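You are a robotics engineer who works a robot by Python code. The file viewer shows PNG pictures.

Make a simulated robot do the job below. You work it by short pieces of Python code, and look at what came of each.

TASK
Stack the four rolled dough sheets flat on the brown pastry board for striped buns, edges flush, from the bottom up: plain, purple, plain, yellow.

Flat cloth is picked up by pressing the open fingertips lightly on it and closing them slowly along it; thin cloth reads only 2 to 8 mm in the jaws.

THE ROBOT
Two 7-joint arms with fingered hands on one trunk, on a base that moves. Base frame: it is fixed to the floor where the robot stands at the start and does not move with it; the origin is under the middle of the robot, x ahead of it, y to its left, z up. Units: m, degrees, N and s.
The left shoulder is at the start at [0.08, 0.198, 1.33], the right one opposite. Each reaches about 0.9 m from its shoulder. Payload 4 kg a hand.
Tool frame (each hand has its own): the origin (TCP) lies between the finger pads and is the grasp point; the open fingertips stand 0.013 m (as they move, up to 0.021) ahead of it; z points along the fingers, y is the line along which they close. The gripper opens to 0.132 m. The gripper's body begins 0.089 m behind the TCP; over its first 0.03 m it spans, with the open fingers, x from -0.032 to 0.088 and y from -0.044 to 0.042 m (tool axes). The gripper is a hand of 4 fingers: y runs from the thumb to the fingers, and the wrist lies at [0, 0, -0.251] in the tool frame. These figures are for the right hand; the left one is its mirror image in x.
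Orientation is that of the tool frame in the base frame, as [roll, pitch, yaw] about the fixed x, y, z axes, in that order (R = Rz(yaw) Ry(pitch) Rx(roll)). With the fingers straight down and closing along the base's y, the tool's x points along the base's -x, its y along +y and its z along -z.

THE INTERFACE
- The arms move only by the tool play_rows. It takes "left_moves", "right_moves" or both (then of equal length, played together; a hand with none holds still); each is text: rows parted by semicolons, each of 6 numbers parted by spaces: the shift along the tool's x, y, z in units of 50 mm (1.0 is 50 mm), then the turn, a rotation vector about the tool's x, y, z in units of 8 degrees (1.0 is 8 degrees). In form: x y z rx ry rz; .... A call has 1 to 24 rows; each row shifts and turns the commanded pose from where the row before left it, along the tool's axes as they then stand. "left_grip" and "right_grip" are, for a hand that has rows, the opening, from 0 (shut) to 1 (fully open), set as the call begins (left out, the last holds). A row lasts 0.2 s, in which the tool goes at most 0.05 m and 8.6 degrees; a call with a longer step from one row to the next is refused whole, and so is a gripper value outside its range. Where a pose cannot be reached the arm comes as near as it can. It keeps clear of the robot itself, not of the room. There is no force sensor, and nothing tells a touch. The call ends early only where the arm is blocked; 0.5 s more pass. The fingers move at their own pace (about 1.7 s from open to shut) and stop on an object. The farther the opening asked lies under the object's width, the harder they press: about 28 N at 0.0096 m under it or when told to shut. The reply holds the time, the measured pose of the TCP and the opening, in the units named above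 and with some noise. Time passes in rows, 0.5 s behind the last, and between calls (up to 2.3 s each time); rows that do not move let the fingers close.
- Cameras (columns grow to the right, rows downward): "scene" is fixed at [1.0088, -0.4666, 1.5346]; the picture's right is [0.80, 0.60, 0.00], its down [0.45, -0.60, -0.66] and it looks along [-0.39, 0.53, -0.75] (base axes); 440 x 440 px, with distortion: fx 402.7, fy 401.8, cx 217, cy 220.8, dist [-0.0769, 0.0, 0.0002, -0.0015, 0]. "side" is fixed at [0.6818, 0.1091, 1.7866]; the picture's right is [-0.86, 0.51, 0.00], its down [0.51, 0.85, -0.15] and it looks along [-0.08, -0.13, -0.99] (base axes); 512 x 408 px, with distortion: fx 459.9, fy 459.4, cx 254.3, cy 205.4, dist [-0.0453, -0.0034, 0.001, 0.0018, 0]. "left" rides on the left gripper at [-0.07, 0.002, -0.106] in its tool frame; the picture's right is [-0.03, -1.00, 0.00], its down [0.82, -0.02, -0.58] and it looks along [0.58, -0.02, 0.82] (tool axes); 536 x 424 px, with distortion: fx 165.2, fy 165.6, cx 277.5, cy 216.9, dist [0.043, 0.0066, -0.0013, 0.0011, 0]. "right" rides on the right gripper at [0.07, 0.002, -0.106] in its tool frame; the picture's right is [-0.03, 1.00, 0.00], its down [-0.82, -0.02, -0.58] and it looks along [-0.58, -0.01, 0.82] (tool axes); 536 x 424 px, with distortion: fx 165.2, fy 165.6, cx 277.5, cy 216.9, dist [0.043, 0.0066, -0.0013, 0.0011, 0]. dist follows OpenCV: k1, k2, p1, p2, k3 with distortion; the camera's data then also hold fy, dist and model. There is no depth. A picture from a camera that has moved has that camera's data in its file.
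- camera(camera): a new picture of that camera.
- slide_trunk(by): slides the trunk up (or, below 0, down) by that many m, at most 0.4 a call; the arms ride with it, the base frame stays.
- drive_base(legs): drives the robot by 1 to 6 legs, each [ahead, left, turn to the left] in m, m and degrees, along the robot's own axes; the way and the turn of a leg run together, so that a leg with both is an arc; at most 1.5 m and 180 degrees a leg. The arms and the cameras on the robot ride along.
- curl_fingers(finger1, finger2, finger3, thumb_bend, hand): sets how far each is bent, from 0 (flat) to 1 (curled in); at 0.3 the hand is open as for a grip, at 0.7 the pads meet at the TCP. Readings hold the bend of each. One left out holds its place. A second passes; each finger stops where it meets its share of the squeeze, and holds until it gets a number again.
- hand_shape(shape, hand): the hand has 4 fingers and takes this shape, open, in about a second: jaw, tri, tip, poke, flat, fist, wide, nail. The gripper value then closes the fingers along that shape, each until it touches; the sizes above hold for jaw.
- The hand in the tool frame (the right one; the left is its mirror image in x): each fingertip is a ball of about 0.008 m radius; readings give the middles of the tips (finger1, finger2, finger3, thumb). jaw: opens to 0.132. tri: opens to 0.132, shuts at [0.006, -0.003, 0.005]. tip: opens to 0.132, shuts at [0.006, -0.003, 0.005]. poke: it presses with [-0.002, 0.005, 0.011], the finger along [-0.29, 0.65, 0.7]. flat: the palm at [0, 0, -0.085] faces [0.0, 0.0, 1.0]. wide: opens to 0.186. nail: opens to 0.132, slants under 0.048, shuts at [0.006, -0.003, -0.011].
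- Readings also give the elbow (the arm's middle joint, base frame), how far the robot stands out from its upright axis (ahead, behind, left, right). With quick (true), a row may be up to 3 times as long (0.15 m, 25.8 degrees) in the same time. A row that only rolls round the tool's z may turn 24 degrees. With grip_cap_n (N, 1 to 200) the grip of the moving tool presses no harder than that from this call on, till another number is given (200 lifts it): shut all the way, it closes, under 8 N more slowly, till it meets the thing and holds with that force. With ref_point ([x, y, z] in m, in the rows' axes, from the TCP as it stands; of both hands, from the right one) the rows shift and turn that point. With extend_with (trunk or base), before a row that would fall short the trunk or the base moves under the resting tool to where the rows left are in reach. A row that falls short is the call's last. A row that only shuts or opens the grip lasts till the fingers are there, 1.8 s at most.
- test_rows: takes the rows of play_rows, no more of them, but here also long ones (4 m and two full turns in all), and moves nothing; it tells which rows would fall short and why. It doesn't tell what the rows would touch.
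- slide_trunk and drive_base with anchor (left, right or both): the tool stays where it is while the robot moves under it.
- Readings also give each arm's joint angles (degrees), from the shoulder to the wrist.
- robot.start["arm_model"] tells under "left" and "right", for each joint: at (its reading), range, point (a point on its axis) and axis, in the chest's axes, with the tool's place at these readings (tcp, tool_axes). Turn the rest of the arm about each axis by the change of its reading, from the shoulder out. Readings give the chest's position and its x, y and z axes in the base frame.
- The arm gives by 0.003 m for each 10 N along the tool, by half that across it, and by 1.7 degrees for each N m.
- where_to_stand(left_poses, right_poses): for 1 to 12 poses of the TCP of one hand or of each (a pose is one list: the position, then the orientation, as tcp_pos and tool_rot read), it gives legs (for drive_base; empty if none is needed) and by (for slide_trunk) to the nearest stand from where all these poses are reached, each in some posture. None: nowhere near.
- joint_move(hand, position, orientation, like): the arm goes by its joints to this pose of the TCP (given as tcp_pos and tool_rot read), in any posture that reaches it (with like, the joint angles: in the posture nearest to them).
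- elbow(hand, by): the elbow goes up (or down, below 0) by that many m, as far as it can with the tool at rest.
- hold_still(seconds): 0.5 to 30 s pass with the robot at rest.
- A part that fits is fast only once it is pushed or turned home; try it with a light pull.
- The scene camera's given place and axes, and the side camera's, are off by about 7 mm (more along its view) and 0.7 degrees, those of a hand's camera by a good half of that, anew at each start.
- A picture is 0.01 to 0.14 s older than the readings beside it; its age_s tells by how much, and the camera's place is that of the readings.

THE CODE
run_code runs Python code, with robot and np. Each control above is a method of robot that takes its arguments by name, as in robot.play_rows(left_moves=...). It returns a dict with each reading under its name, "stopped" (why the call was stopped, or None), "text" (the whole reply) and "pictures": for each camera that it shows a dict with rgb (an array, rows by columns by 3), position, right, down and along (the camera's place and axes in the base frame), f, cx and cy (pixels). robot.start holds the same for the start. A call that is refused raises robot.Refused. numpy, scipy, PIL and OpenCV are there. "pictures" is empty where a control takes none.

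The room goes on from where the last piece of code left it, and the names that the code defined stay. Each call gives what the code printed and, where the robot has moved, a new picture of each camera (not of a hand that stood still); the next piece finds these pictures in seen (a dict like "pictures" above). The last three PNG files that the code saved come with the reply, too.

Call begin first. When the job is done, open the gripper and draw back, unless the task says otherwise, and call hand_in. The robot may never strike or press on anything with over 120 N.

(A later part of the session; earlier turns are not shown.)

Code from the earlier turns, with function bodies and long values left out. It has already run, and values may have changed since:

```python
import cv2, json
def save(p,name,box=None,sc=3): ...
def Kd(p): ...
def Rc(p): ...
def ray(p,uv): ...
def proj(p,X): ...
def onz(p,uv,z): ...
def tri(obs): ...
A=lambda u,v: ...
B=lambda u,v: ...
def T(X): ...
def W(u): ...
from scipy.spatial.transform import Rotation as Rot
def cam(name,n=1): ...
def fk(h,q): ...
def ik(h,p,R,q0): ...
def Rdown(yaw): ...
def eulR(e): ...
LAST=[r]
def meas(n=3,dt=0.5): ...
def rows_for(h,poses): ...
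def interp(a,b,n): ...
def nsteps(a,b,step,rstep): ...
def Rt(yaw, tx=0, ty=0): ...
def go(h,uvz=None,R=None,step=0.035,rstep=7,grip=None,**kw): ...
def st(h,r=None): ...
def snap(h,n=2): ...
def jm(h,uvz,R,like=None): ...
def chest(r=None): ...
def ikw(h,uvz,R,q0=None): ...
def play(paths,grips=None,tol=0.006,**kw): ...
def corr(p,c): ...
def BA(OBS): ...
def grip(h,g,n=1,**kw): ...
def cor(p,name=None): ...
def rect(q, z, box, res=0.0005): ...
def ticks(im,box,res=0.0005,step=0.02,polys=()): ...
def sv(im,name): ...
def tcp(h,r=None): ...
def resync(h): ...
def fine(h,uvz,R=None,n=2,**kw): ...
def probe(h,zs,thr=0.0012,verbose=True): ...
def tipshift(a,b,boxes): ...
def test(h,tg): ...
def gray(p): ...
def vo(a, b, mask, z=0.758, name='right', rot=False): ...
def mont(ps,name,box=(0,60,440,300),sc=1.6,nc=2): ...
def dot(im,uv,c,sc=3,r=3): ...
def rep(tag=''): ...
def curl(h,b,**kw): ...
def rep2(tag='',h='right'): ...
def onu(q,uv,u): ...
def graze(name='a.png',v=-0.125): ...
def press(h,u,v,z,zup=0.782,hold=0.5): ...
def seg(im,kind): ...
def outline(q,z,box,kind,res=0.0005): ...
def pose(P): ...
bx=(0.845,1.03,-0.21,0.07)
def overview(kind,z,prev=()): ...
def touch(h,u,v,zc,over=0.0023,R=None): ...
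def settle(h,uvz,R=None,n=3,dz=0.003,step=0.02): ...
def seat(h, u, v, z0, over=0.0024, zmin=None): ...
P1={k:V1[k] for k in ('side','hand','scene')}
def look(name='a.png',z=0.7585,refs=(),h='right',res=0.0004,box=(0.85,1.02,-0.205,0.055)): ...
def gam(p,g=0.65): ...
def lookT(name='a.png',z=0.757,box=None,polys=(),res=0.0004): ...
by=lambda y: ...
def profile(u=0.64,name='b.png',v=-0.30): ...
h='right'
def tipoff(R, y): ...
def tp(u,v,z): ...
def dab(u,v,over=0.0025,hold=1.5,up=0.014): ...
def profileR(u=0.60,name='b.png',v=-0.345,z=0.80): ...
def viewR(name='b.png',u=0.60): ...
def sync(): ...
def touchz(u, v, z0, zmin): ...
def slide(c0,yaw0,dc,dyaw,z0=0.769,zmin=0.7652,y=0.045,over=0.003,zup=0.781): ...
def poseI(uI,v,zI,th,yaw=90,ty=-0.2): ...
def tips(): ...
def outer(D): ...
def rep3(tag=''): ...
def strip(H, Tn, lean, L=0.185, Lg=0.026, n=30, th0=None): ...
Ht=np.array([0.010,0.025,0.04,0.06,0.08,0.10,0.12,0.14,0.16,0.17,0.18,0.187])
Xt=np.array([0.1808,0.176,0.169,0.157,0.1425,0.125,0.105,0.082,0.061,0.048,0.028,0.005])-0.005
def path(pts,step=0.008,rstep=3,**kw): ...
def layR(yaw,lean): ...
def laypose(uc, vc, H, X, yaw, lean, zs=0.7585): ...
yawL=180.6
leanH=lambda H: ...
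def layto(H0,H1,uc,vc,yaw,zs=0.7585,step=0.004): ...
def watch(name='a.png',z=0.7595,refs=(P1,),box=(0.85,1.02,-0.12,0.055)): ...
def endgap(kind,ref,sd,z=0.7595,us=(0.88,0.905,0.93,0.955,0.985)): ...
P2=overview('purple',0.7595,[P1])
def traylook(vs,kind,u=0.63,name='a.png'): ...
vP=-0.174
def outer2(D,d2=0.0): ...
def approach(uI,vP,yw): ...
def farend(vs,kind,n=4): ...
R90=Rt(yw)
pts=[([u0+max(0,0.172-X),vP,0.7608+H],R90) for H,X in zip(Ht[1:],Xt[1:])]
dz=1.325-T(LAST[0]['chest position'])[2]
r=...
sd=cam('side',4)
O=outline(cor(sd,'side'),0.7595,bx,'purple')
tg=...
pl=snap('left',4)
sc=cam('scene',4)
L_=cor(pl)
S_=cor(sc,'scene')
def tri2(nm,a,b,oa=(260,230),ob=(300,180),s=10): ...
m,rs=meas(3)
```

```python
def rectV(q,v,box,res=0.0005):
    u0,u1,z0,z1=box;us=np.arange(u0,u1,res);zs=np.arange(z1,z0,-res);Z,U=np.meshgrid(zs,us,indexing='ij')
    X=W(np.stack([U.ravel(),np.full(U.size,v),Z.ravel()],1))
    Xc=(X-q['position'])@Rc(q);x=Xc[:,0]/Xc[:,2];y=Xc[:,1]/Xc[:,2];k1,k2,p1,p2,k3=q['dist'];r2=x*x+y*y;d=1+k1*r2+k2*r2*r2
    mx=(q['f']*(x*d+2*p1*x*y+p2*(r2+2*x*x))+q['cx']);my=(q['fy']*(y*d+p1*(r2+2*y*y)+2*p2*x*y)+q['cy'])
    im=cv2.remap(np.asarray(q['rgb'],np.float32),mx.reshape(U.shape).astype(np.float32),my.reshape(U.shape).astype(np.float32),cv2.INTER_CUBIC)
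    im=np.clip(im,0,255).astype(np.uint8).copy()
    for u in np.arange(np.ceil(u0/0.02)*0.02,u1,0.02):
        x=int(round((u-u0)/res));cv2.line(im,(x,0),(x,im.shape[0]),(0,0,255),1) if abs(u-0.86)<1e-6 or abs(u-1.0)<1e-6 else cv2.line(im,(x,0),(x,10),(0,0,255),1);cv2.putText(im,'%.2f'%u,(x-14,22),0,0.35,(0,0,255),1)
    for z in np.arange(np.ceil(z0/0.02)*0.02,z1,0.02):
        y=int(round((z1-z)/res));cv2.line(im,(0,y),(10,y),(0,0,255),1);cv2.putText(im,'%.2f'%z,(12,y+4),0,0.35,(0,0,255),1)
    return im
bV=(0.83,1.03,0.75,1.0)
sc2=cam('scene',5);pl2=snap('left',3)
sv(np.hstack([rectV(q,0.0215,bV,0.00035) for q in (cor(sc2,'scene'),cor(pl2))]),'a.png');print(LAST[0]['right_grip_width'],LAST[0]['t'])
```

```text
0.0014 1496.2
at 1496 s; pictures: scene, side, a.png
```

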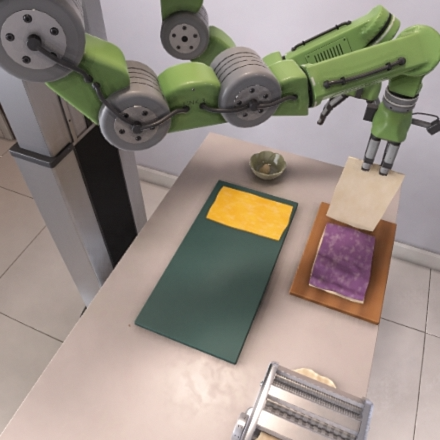

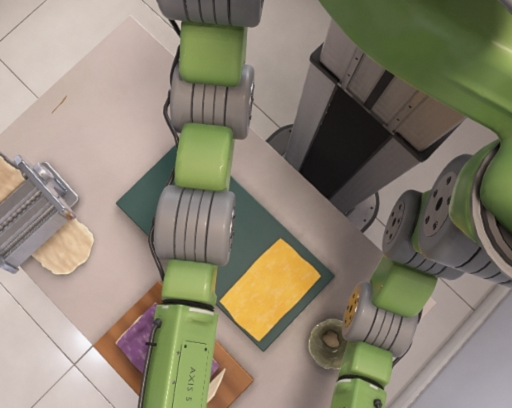

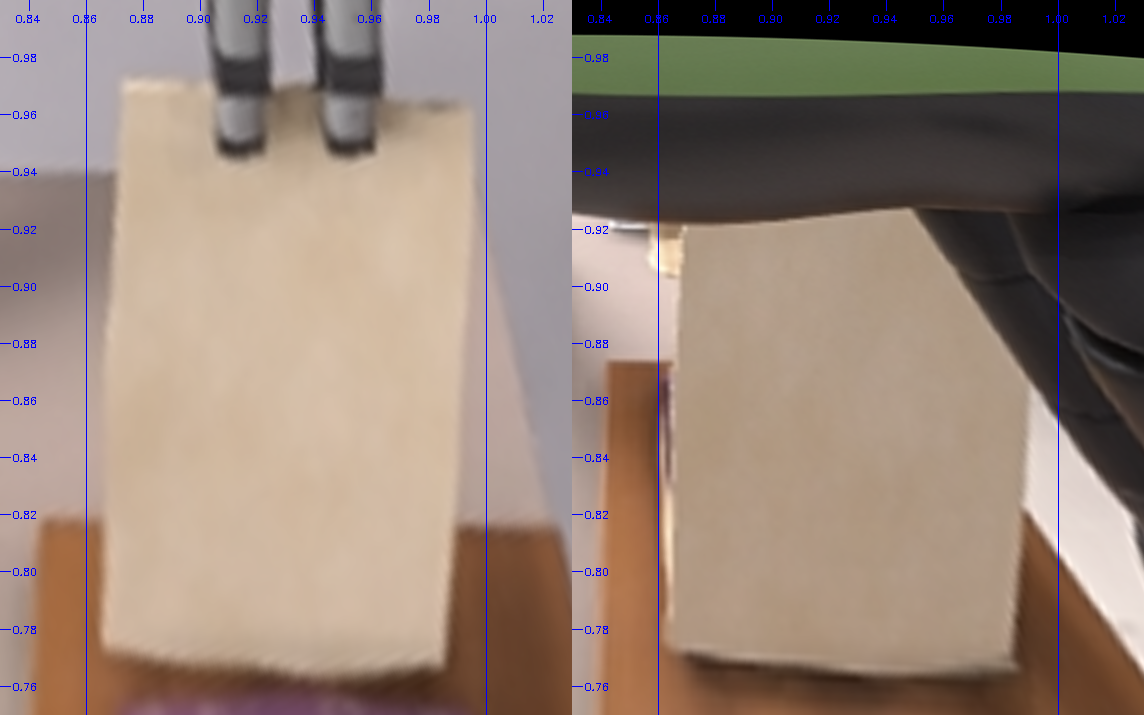

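```python
TY=2.5
def layR(yaw,lean): return Rt(yaw,lean,0)@Rot.from_rotvec([0,np.radians(TY),0]).as_matrix()
go(h,[0.929,0.0215,0.968],layR(yawL,0),step=0.003,rstep=0.8);LAST[0]=robot.hold_still(seconds=2)
m,rs=meas(3);print(T(m[h][0]));st(h)
sc2=cam('scene',5);pl2=snap('left',3)
def hangfit(q,v=0.0215,kind='plain'):
    im=rectV(q,v,bV,0.0005).astype(np.float32);return im
sv(np.hstack([rectV(q,0.0215,bV,0.00035) for q in (cor(sc2,'scene'),cor(pl2))]),'a.png')
```

```text
[0.9288 0.0223 0.9704]
right t 1502.4 uvz [0.9288 0.0223 0.9704] err mm [-0.2  0.8  2.4] rot err [ 0.3 -0.4  0.3] w 0.0014 q [-39.  32.  47.  24. 134. 126. -97.]
at 1504 s; pictures: scene, side, a.png
```

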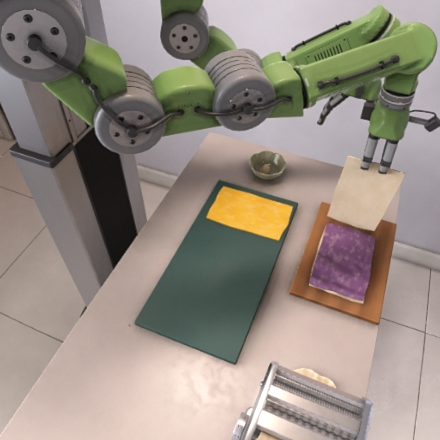

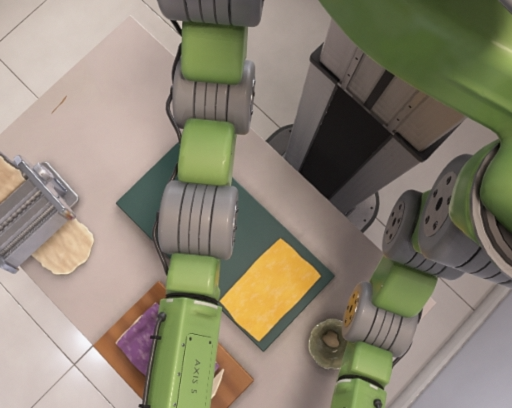

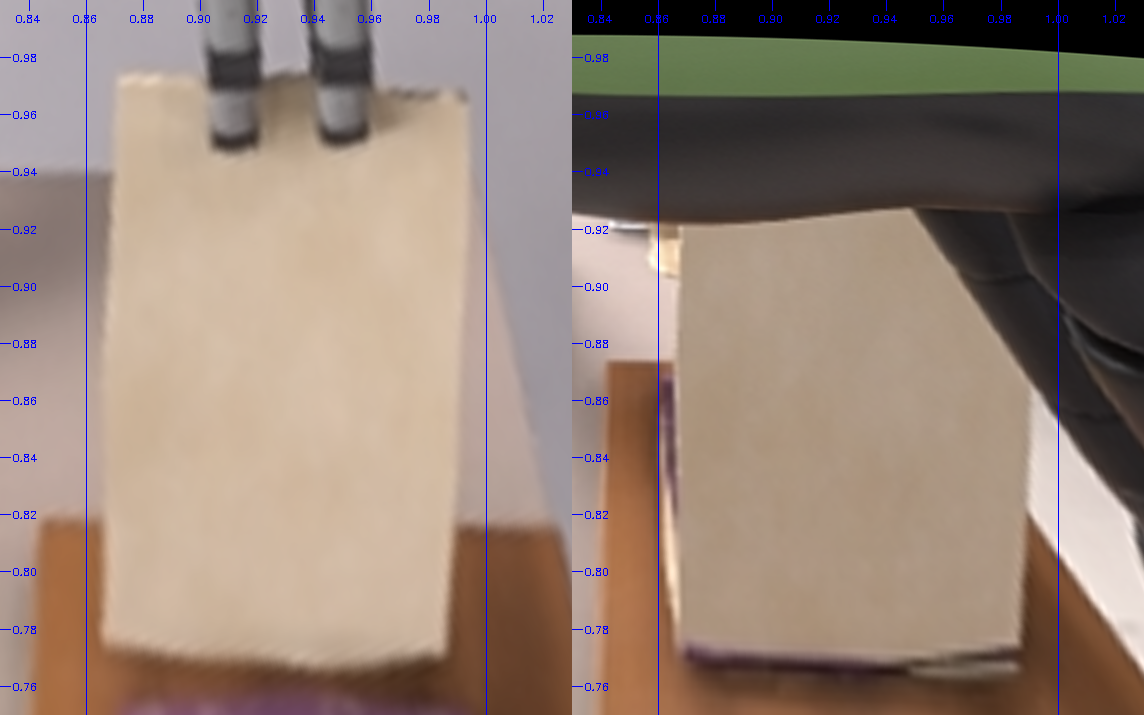

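```python
Ht0,Xt0=Ht.copy(),Xt.copy()
def setL(dL):
    global Ht,Xt
    w=np.clip((Ht0-0.10)/0.04,0,1);Ht=Ht0+dL*w;Xt=Xt0+dL*(1-w)
setL(0.010)
def laypose(uc,vc,H,X,yaw,lean,zs=0.7585,adir=0.6):
    a=np.radians(adir);d=np.array([np.sin(a),-np.cos(a),0]);R=layR(yaw,lean)
    return np.array([uc,vc,zs+H])+X*d-tipoff(R,0),R
def layto(H0,H1,uc,vc,yaw,zs=0.7585,step=0.004,adir=0.6):
    Hs=[H for H in Ht[::-1] if H1-1e-6<=H<H0-1e-6]
    return path([laypose(uc,vc,H,np.interp(H,Ht,Xt),yaw,leanH(H),zs,adir) for H in Hs],step=step,rstep=2)
uc=0.9325;yw=179.2;zs=0.760
go(h,[uc,0.0215,0.967],layR(yw,0),step=0.002,rstep=0.8)
layto(0.25,0.15,uc,0.0165,yw,zs,adir=0.2);st(h)
w1=watch(z=0.761,refs=(P1,dict(P2,left=P2['hand'])))
```

```text
right t 1511.8 uvz [ 0.9324 -0.0613  0.9162] err mm [-0.2 -0.7  1.2] rot err [-0.2  0.1  0.1] w 0.0014 q [ -31.   14.   54.   33.  136.  124. -101.]
at 1514 s; pictures: scene, right, side, a.png
```

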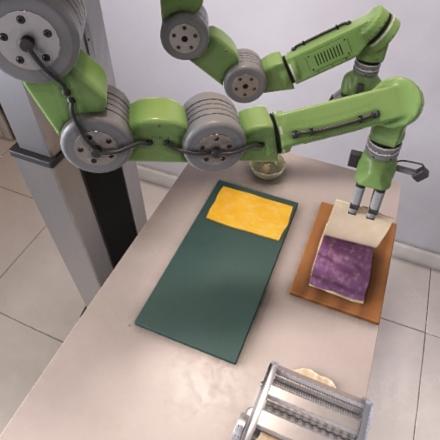

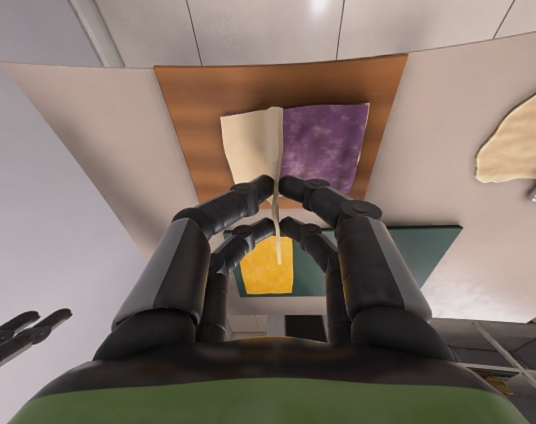

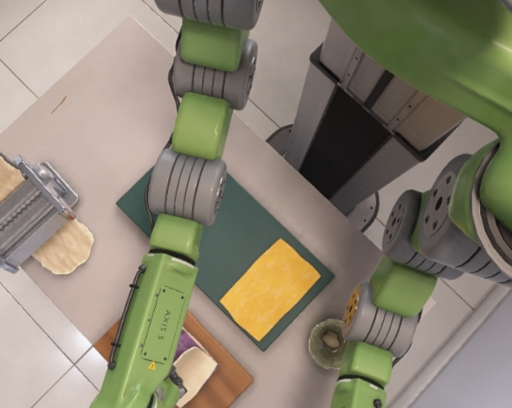

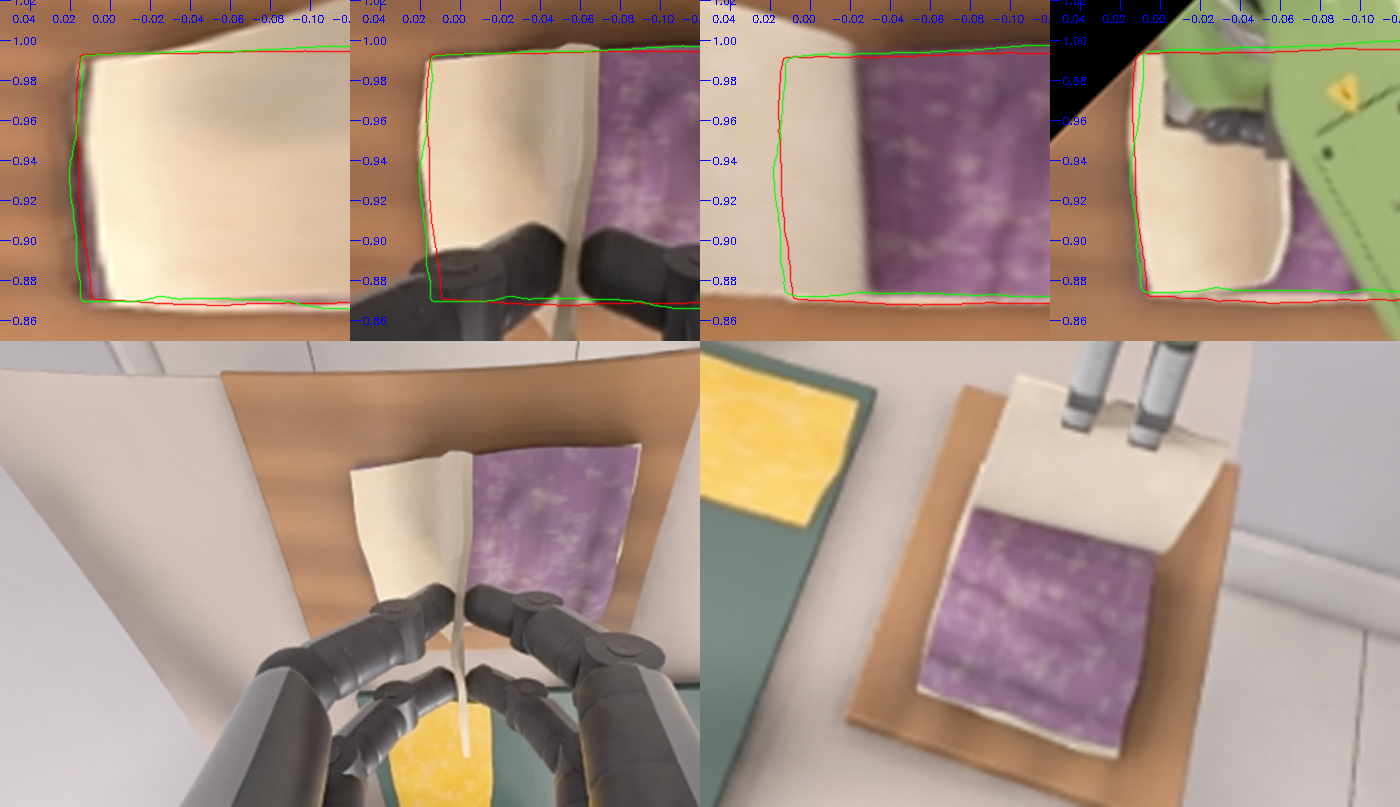

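```python
path([laypose(uc,0.0165,H,np.interp(H,Ht,Xt),yw,leanH(H),zs,0.2) for H in Ht if H>0.151]+[([uc,0.0215,0.971],layR(yw,0))],step=0.005,rstep=2)
LAST[0]=robot.hold_still(seconds=0.6);st(h)
sc2=cam('scene',3);pl2=cam('left',2);pl2['hand']='left';pl2['tcp']=np.array(LAST[0]['left_tcp_pos']);pl2['R']=eulR(LAST[0]['left_tool_rot'])
sv(np.hstack([rectV(q,0.0215,bV,0.00035) for q in (cor(sc2,'scene'),cor(pl2))]),'a.png')
```

```text
right t 1520.1 uvz [0.9321 0.0213 0.9716] err mm [-0.4 -0.2  0.6] rot err [-0.   0.   0.2] w 0.0014 q [-39.  32.  46.  25. 134. 127. -96.]
at 1524 s; pictures: scene, right, side, a.png
```

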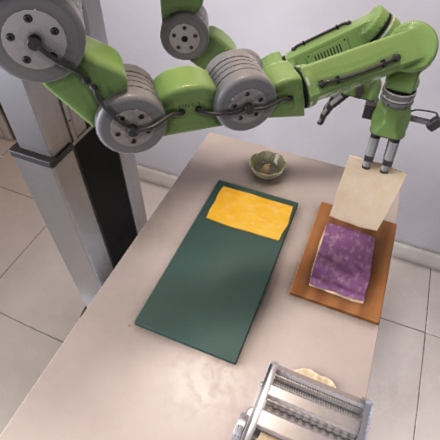

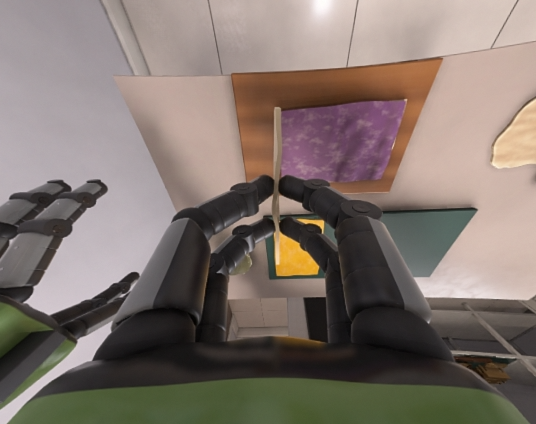

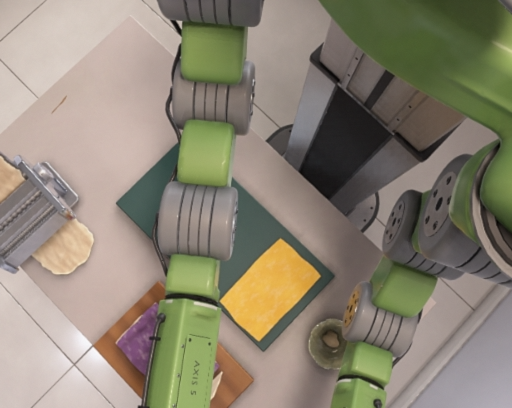

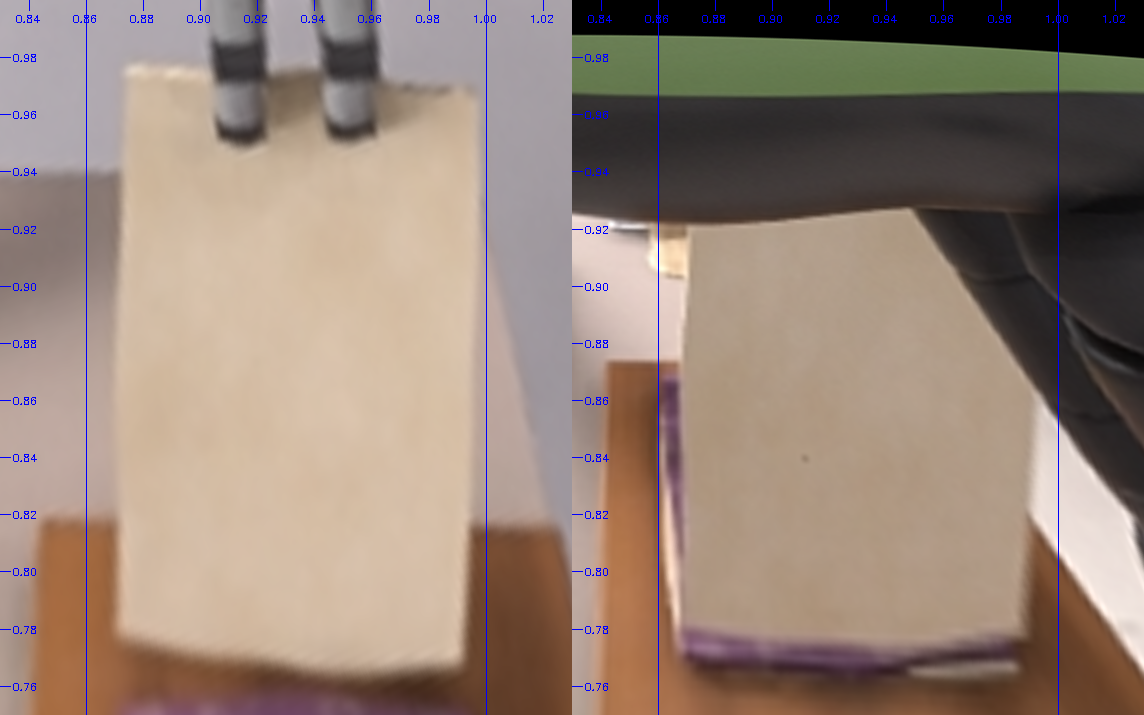

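```python
yw=176.5;uc=0.9328
go(h,[uc,0.0215,0.969],layR(yw,0),step=0.002,rstep=0.8);LAST[0]=robot.hold_still(seconds=1.5)
layto(0.25,0.15,uc,0.0170,yw,zs,adir=0.1);st(h)
w1=watch(z=0.761,refs=(P1,dict(P2,left=P2['hand'])))
bE=(0.855,1.005,-0.05,0.035)
sv(np.hstack([ticks(rect(q,0.761,bE,0.00025),bE,0.00025,step=0.01,polys=[(P1[nm],(255,0,0))]) for q,nm in ((cor(w1[3],'side'),'side'),(cor(w1[1]),'hand'),(cor(w1[0]),'left'))]),'b.png')
```

```text
right t 1535.4 uvz [ 0.9324 -0.0599  0.9145] err mm [-0.3  0.2 -0.5] rot err [ 0.1  0.1 -0.1] w 0.0014 q [-31.  15.  54.  32. 137. 122. -98.]
at 1538 s; pictures: scene, right, side, a.png, b.png
```

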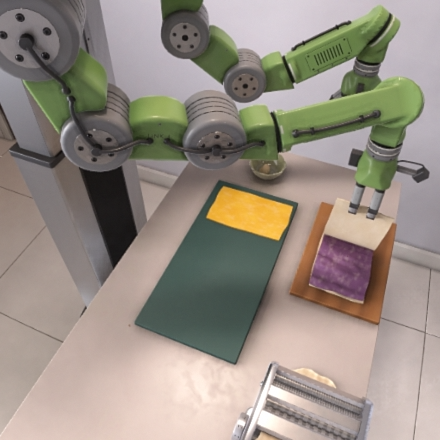

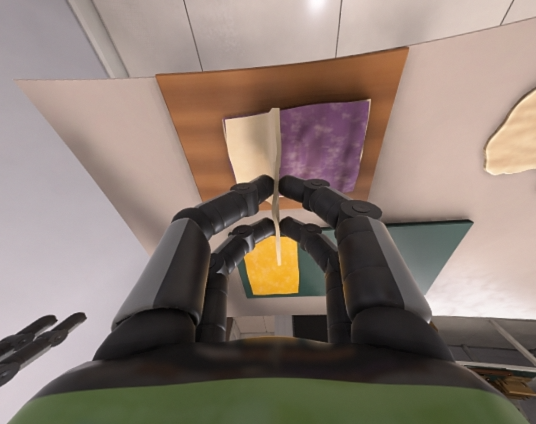

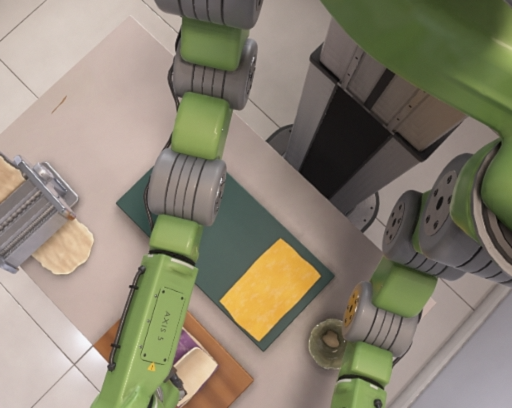

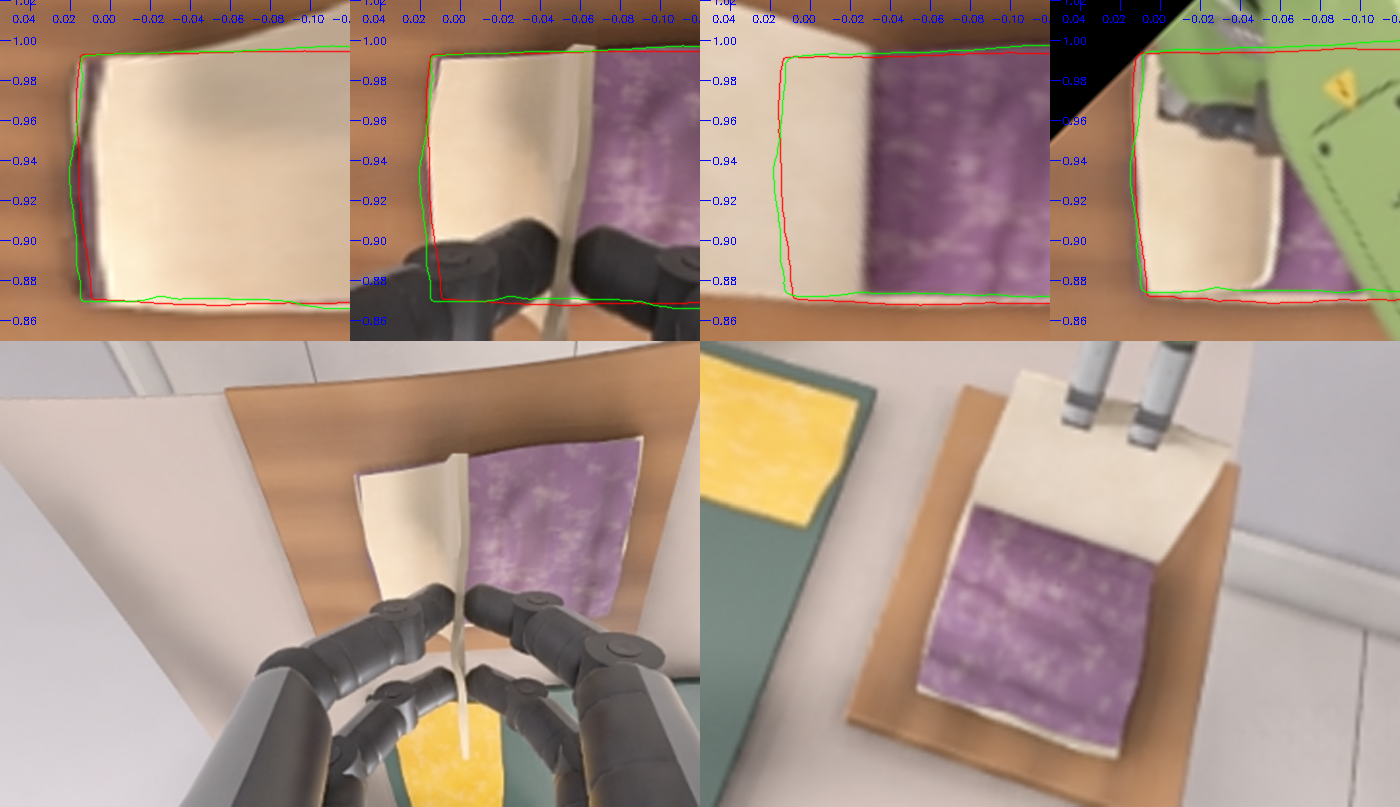

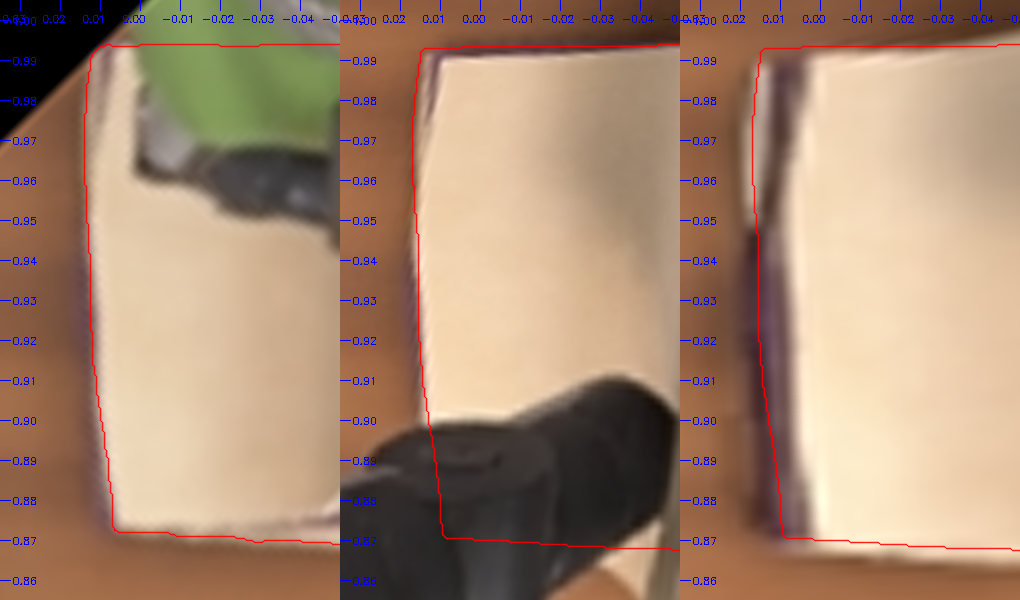

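```python
path([laypose(uc,0.017,H,np.interp(H,Ht,Xt),yw,leanH(H),zs,0.1) for H in Ht if H>0.151]+[([uc,0.0215,0.971],layR(yw,0))],step=0.005,rstep=2)
uc=0.9335
go(h,[uc,0.026,0.969],layR(yw,0),step=0.002,rstep=0.8);LAST[0]=robot.hold_still(seconds=1.5)
layto(0.25,0.15,uc,0.022,yw,zs,adir=0.0);st(h)
w1=watch(z=0.761,refs=(P1,dict(P2,left=P2['hand'])))
def endview(w,z=0.761,name='b.png'):
    sv(np.hstack([ticks(rect(q,z,bE,0.00025),bE,0.00025,step=0.01,polys=[(P1[nm],(255,0,0))]) for q,nm in ((cor(w[3],'side'),'side'),(cor(w[1]),'hand'),(cor(w[0]),'left'))]),name)
endview(w1)
```

```text
right t 1553.3 uvz [ 0.9343 -0.0547  0.9149] err mm [ 1.   0.4 -0.1] rot err [-0.3 -0.2 -0.2] w 0.0014 q [-32.  16.  53.  32. 137. 122. -98.]
at 1556 s; pictures: scene, right, side, a.png, b.png
```

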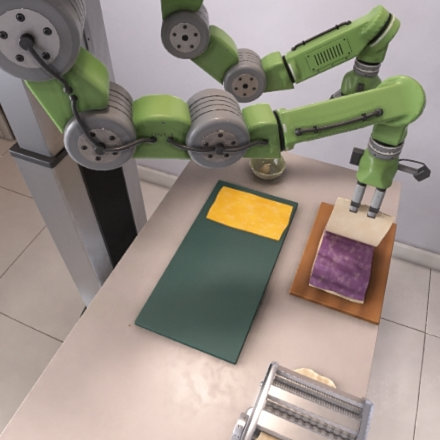

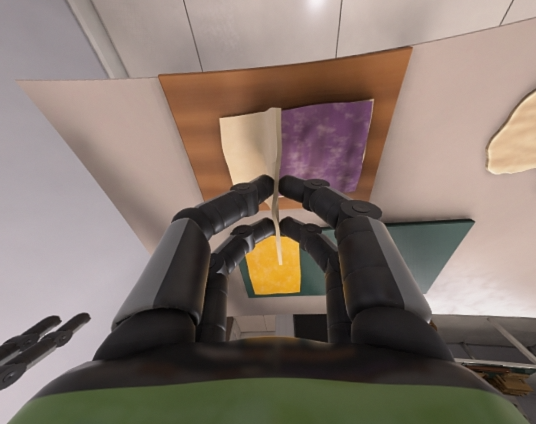

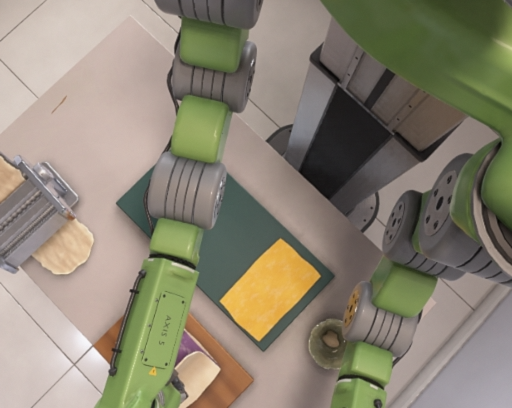

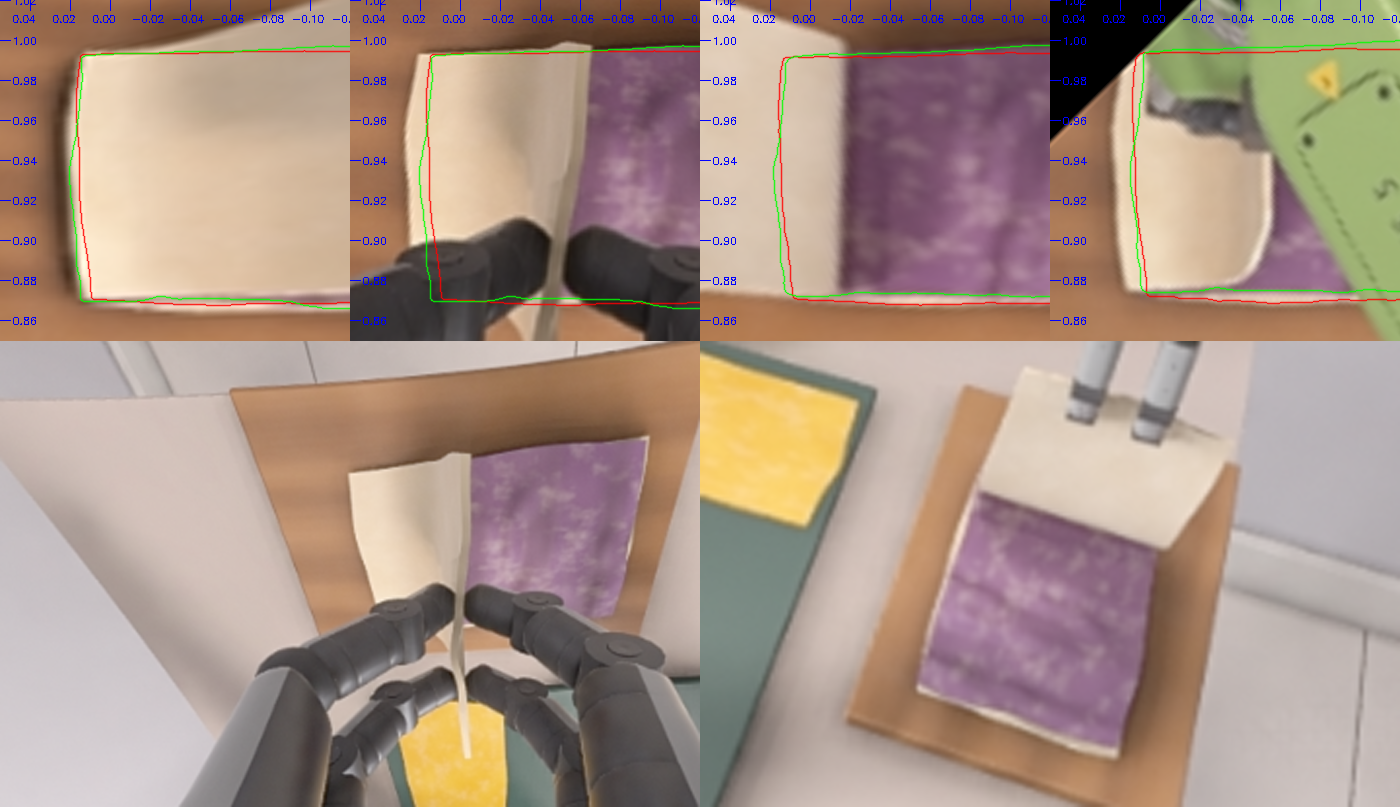

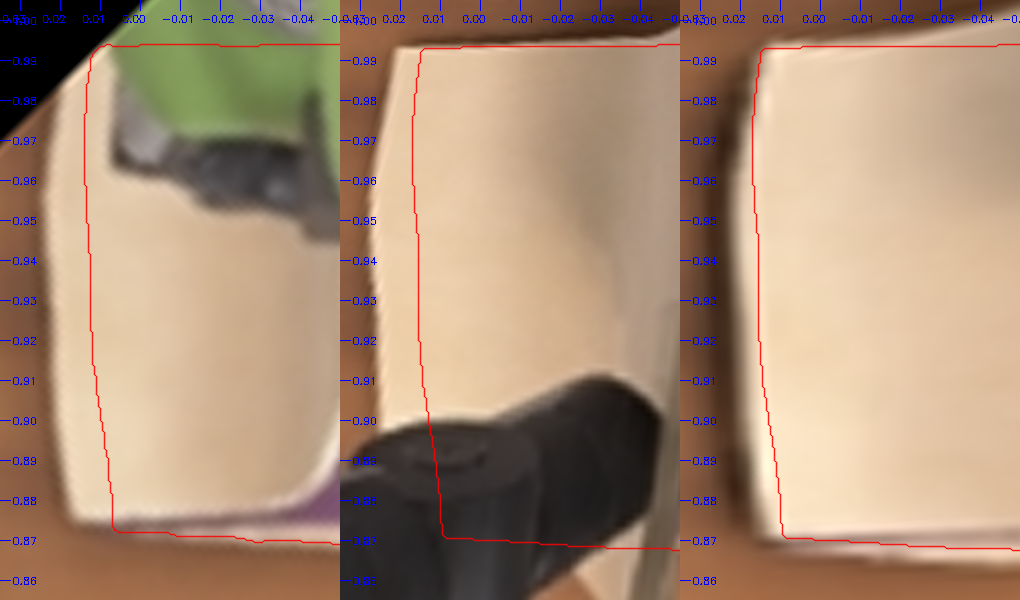

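```python
uc=0.932
def dragto(vc,H=0.15):
    p_,R_=laypose(uc,vc,H,np.interp(H,Ht,Xt),yw,leanH(H),zs,0.0);go(h,p_,R_,step=0.0015);LAST[0]=robot.hold_still(seconds=0.5)
print(np.round(endgap('plain',P1['side'],w1[3],0.761,us=(0.88,0.905,0.93,0.955,0.975)),1))
for vc in (0.016,0.012):
    dragto(vc);g=endgap('plain',P1['side'],cam('side',3),0.761,us=(0.88,0.905,0.93,0.955,0.975));print(vc,np.round(g,1),tcp(h))
w2=watch(z=0.761,refs=(P1,dict(P2,left=P2['hand'])));endview(w2)
```

```text
[10.7 10.5  9.4 10.1  6.9]
0.016 [10.7 10.5  9.1  9.9  6.7] [ 0.9326 -0.0621  0.9153]
0.012 [7.2 7.  5.1 5.9 2.6] [ 0.9323 -0.0652  0.9148]
at 1562 s; pictures: scene, right, side, a.png, b.png
```

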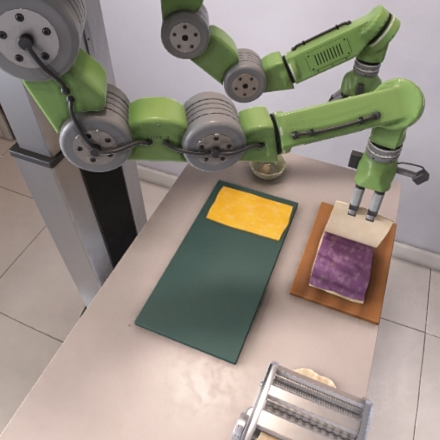

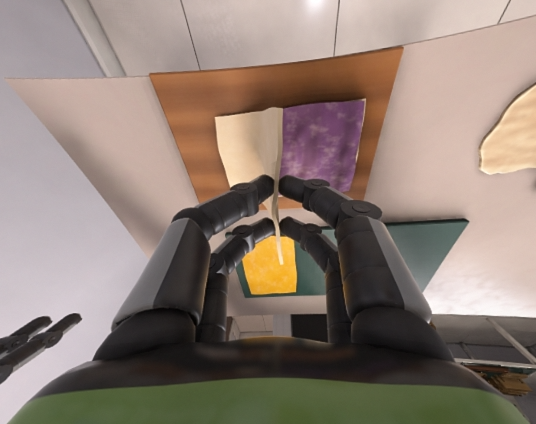

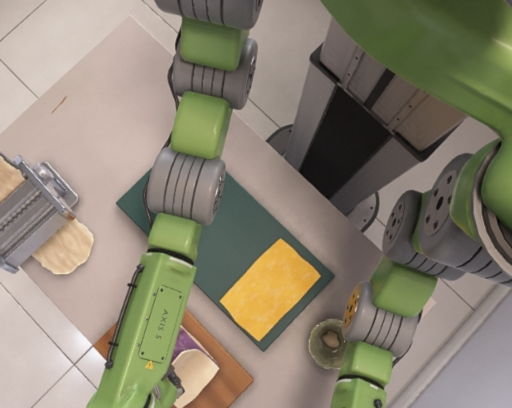

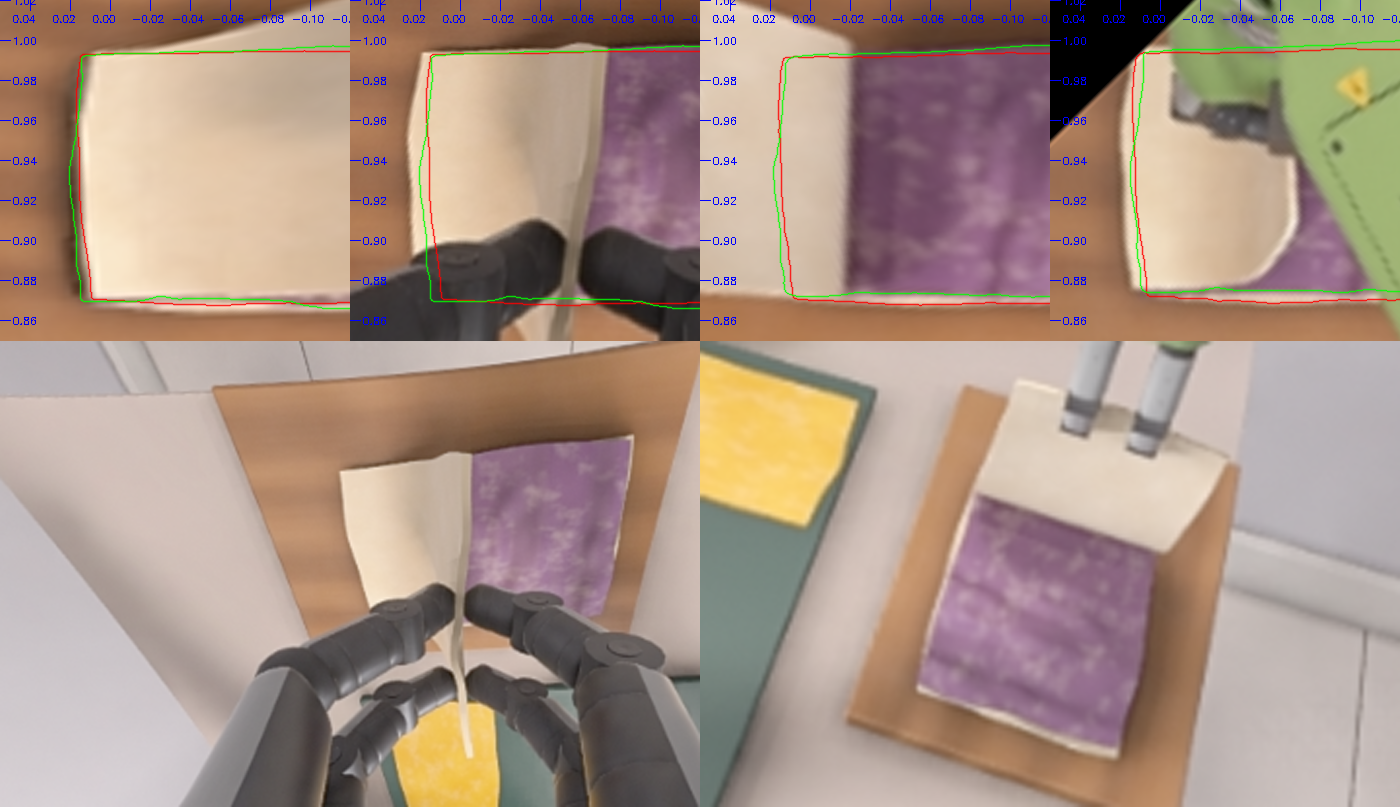

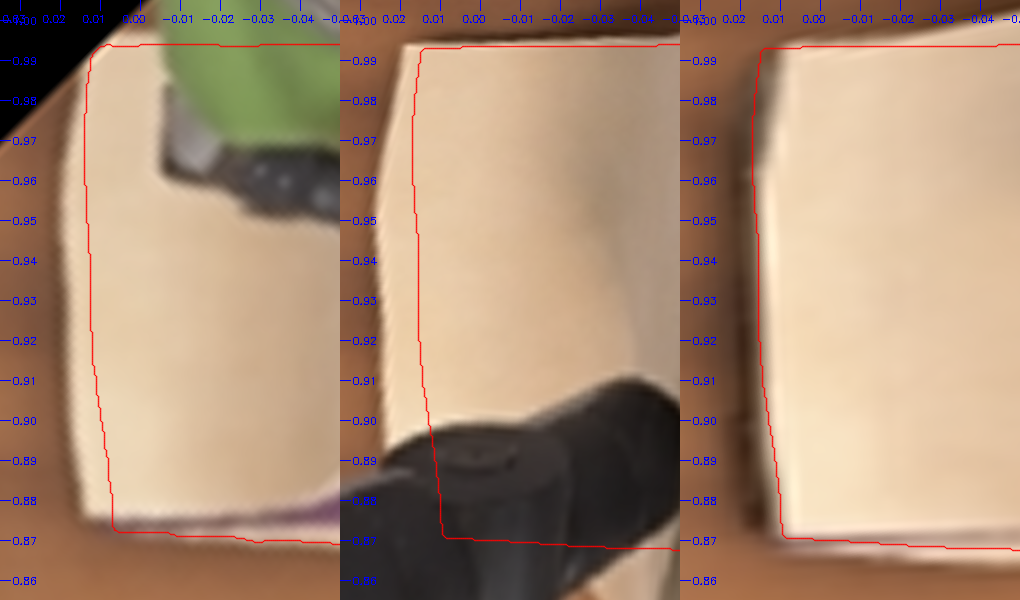

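```python
dragto(0.0088);g=endgap('plain',P1['side'],cam('side',3),0.761,us=(0.88,0.905,0.93,0.955,0.975));print(np.round(g,1),np.mean(g),tcp(h))
uc=0.9315
layto(0.15,0.06,uc,0.0138,yw,zs,adir=0.3);st(h)
w3=watch(z=0.761,refs=(P1,dict(P2,left=P2['hand'])));print(np.round(endgap('plain',P1['side'],w3[3],0.761,us=(0.88,0.905,0.93,0.955,0.975)),1))
```

```text
[ 4.3  4.2  2.5  3.  -0.4] 2.7199999999999998 [ 0.9329 -0.0674  0.9157]
right t 1571.2 uvz [ 0.932  -0.1487  0.8253] err mm [-0.1  0.2  0.4] rot err [ 0.2 -0.  -0.2] w 0.0015 q [ -19.    2.   50.   43.  152.  108. -102.]
[ 2.9  3.   1.5  2.1 -0.6]
at 1573 s; pictures: scene, right, side, a.png
```

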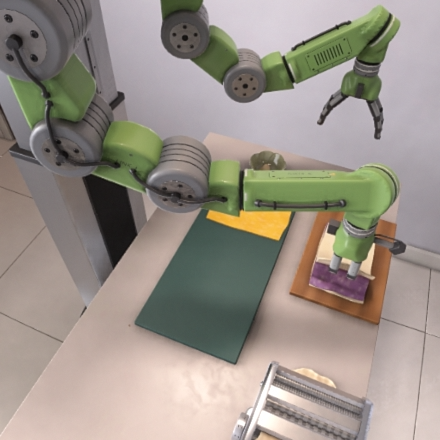

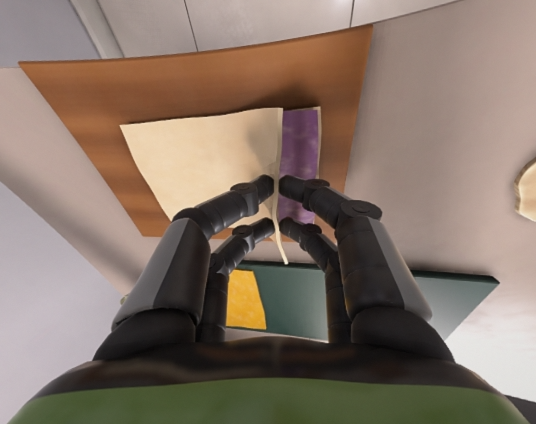

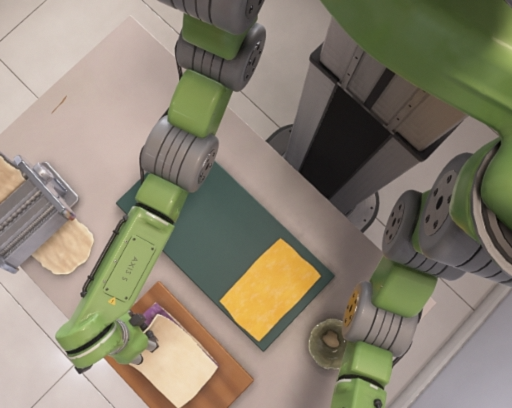

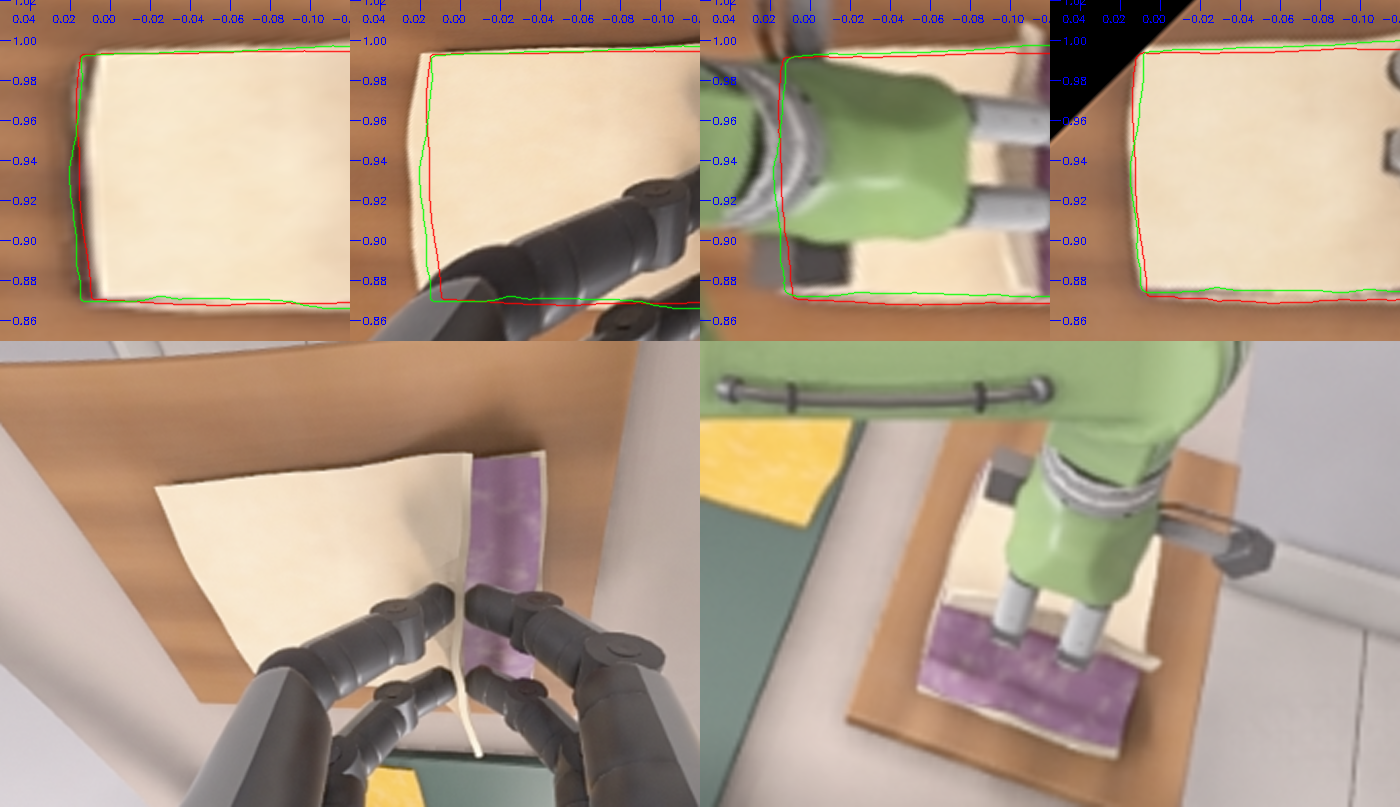

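```python
SEQ=[]
uc=0.9290;yw2=176.5
path([laypose(uc,0.0142,0.04,np.interp(0.04,Ht,Xt),yw2,8,zs,0.3),laypose(uc,0.0142,0.025,np.interp(0.025,Ht,Xt),yw2,8,zs,0.3)],step=0.003,rstep=1);rep3('25')
path([laypose(uc,0.0138,0.015,np.interp(0.015,Ht,Xt),yw2,4,zs,0.3)],step=0.002,rstep=1);rep3('15');print(tcp(h))
curl(h,0.69,finger1=0.66,finger2=0.66);rep3('o1')
curl(h,0.69,finger1=0.52,finger2=0.52);rep3('o2')
mont([gam(p,0.9) for p in SEQ],'a.png',(130,80,400,290),2.5,2)
```

```text
25 1576.4 w 0.0013 u [0.9475 0.911  0.9121 0.9492] z [0.7844 0.7824 0.7868 0.7874] [0.7, 0.69, 0.7, 0.7]
15 1578.4 w 0.0013 u [0.9484 0.912  0.9131 0.9502] z [0.776  0.7739 0.7771 0.7777] [0.7, 0.69, 0.7, 0.7]
[ 0.9309 -0.1705  0.781 ]
o1 1579.2 w 0.0093 u [0.9479 0.9123 0.9136 0.9505] z [0.7759 0.7739 0.775  0.7769] [0.66, 0.66, 0.69, 0.69]
o2 1580.2 w 0.0315 u [0.947  0.9107 0.9136 0.9505] z [0.7739 0.771  0.7751 0.777 ] [0.52, 0.52, 0.69, 0.69]
at 1580 s; pictures: scene, right, side, a.png
```

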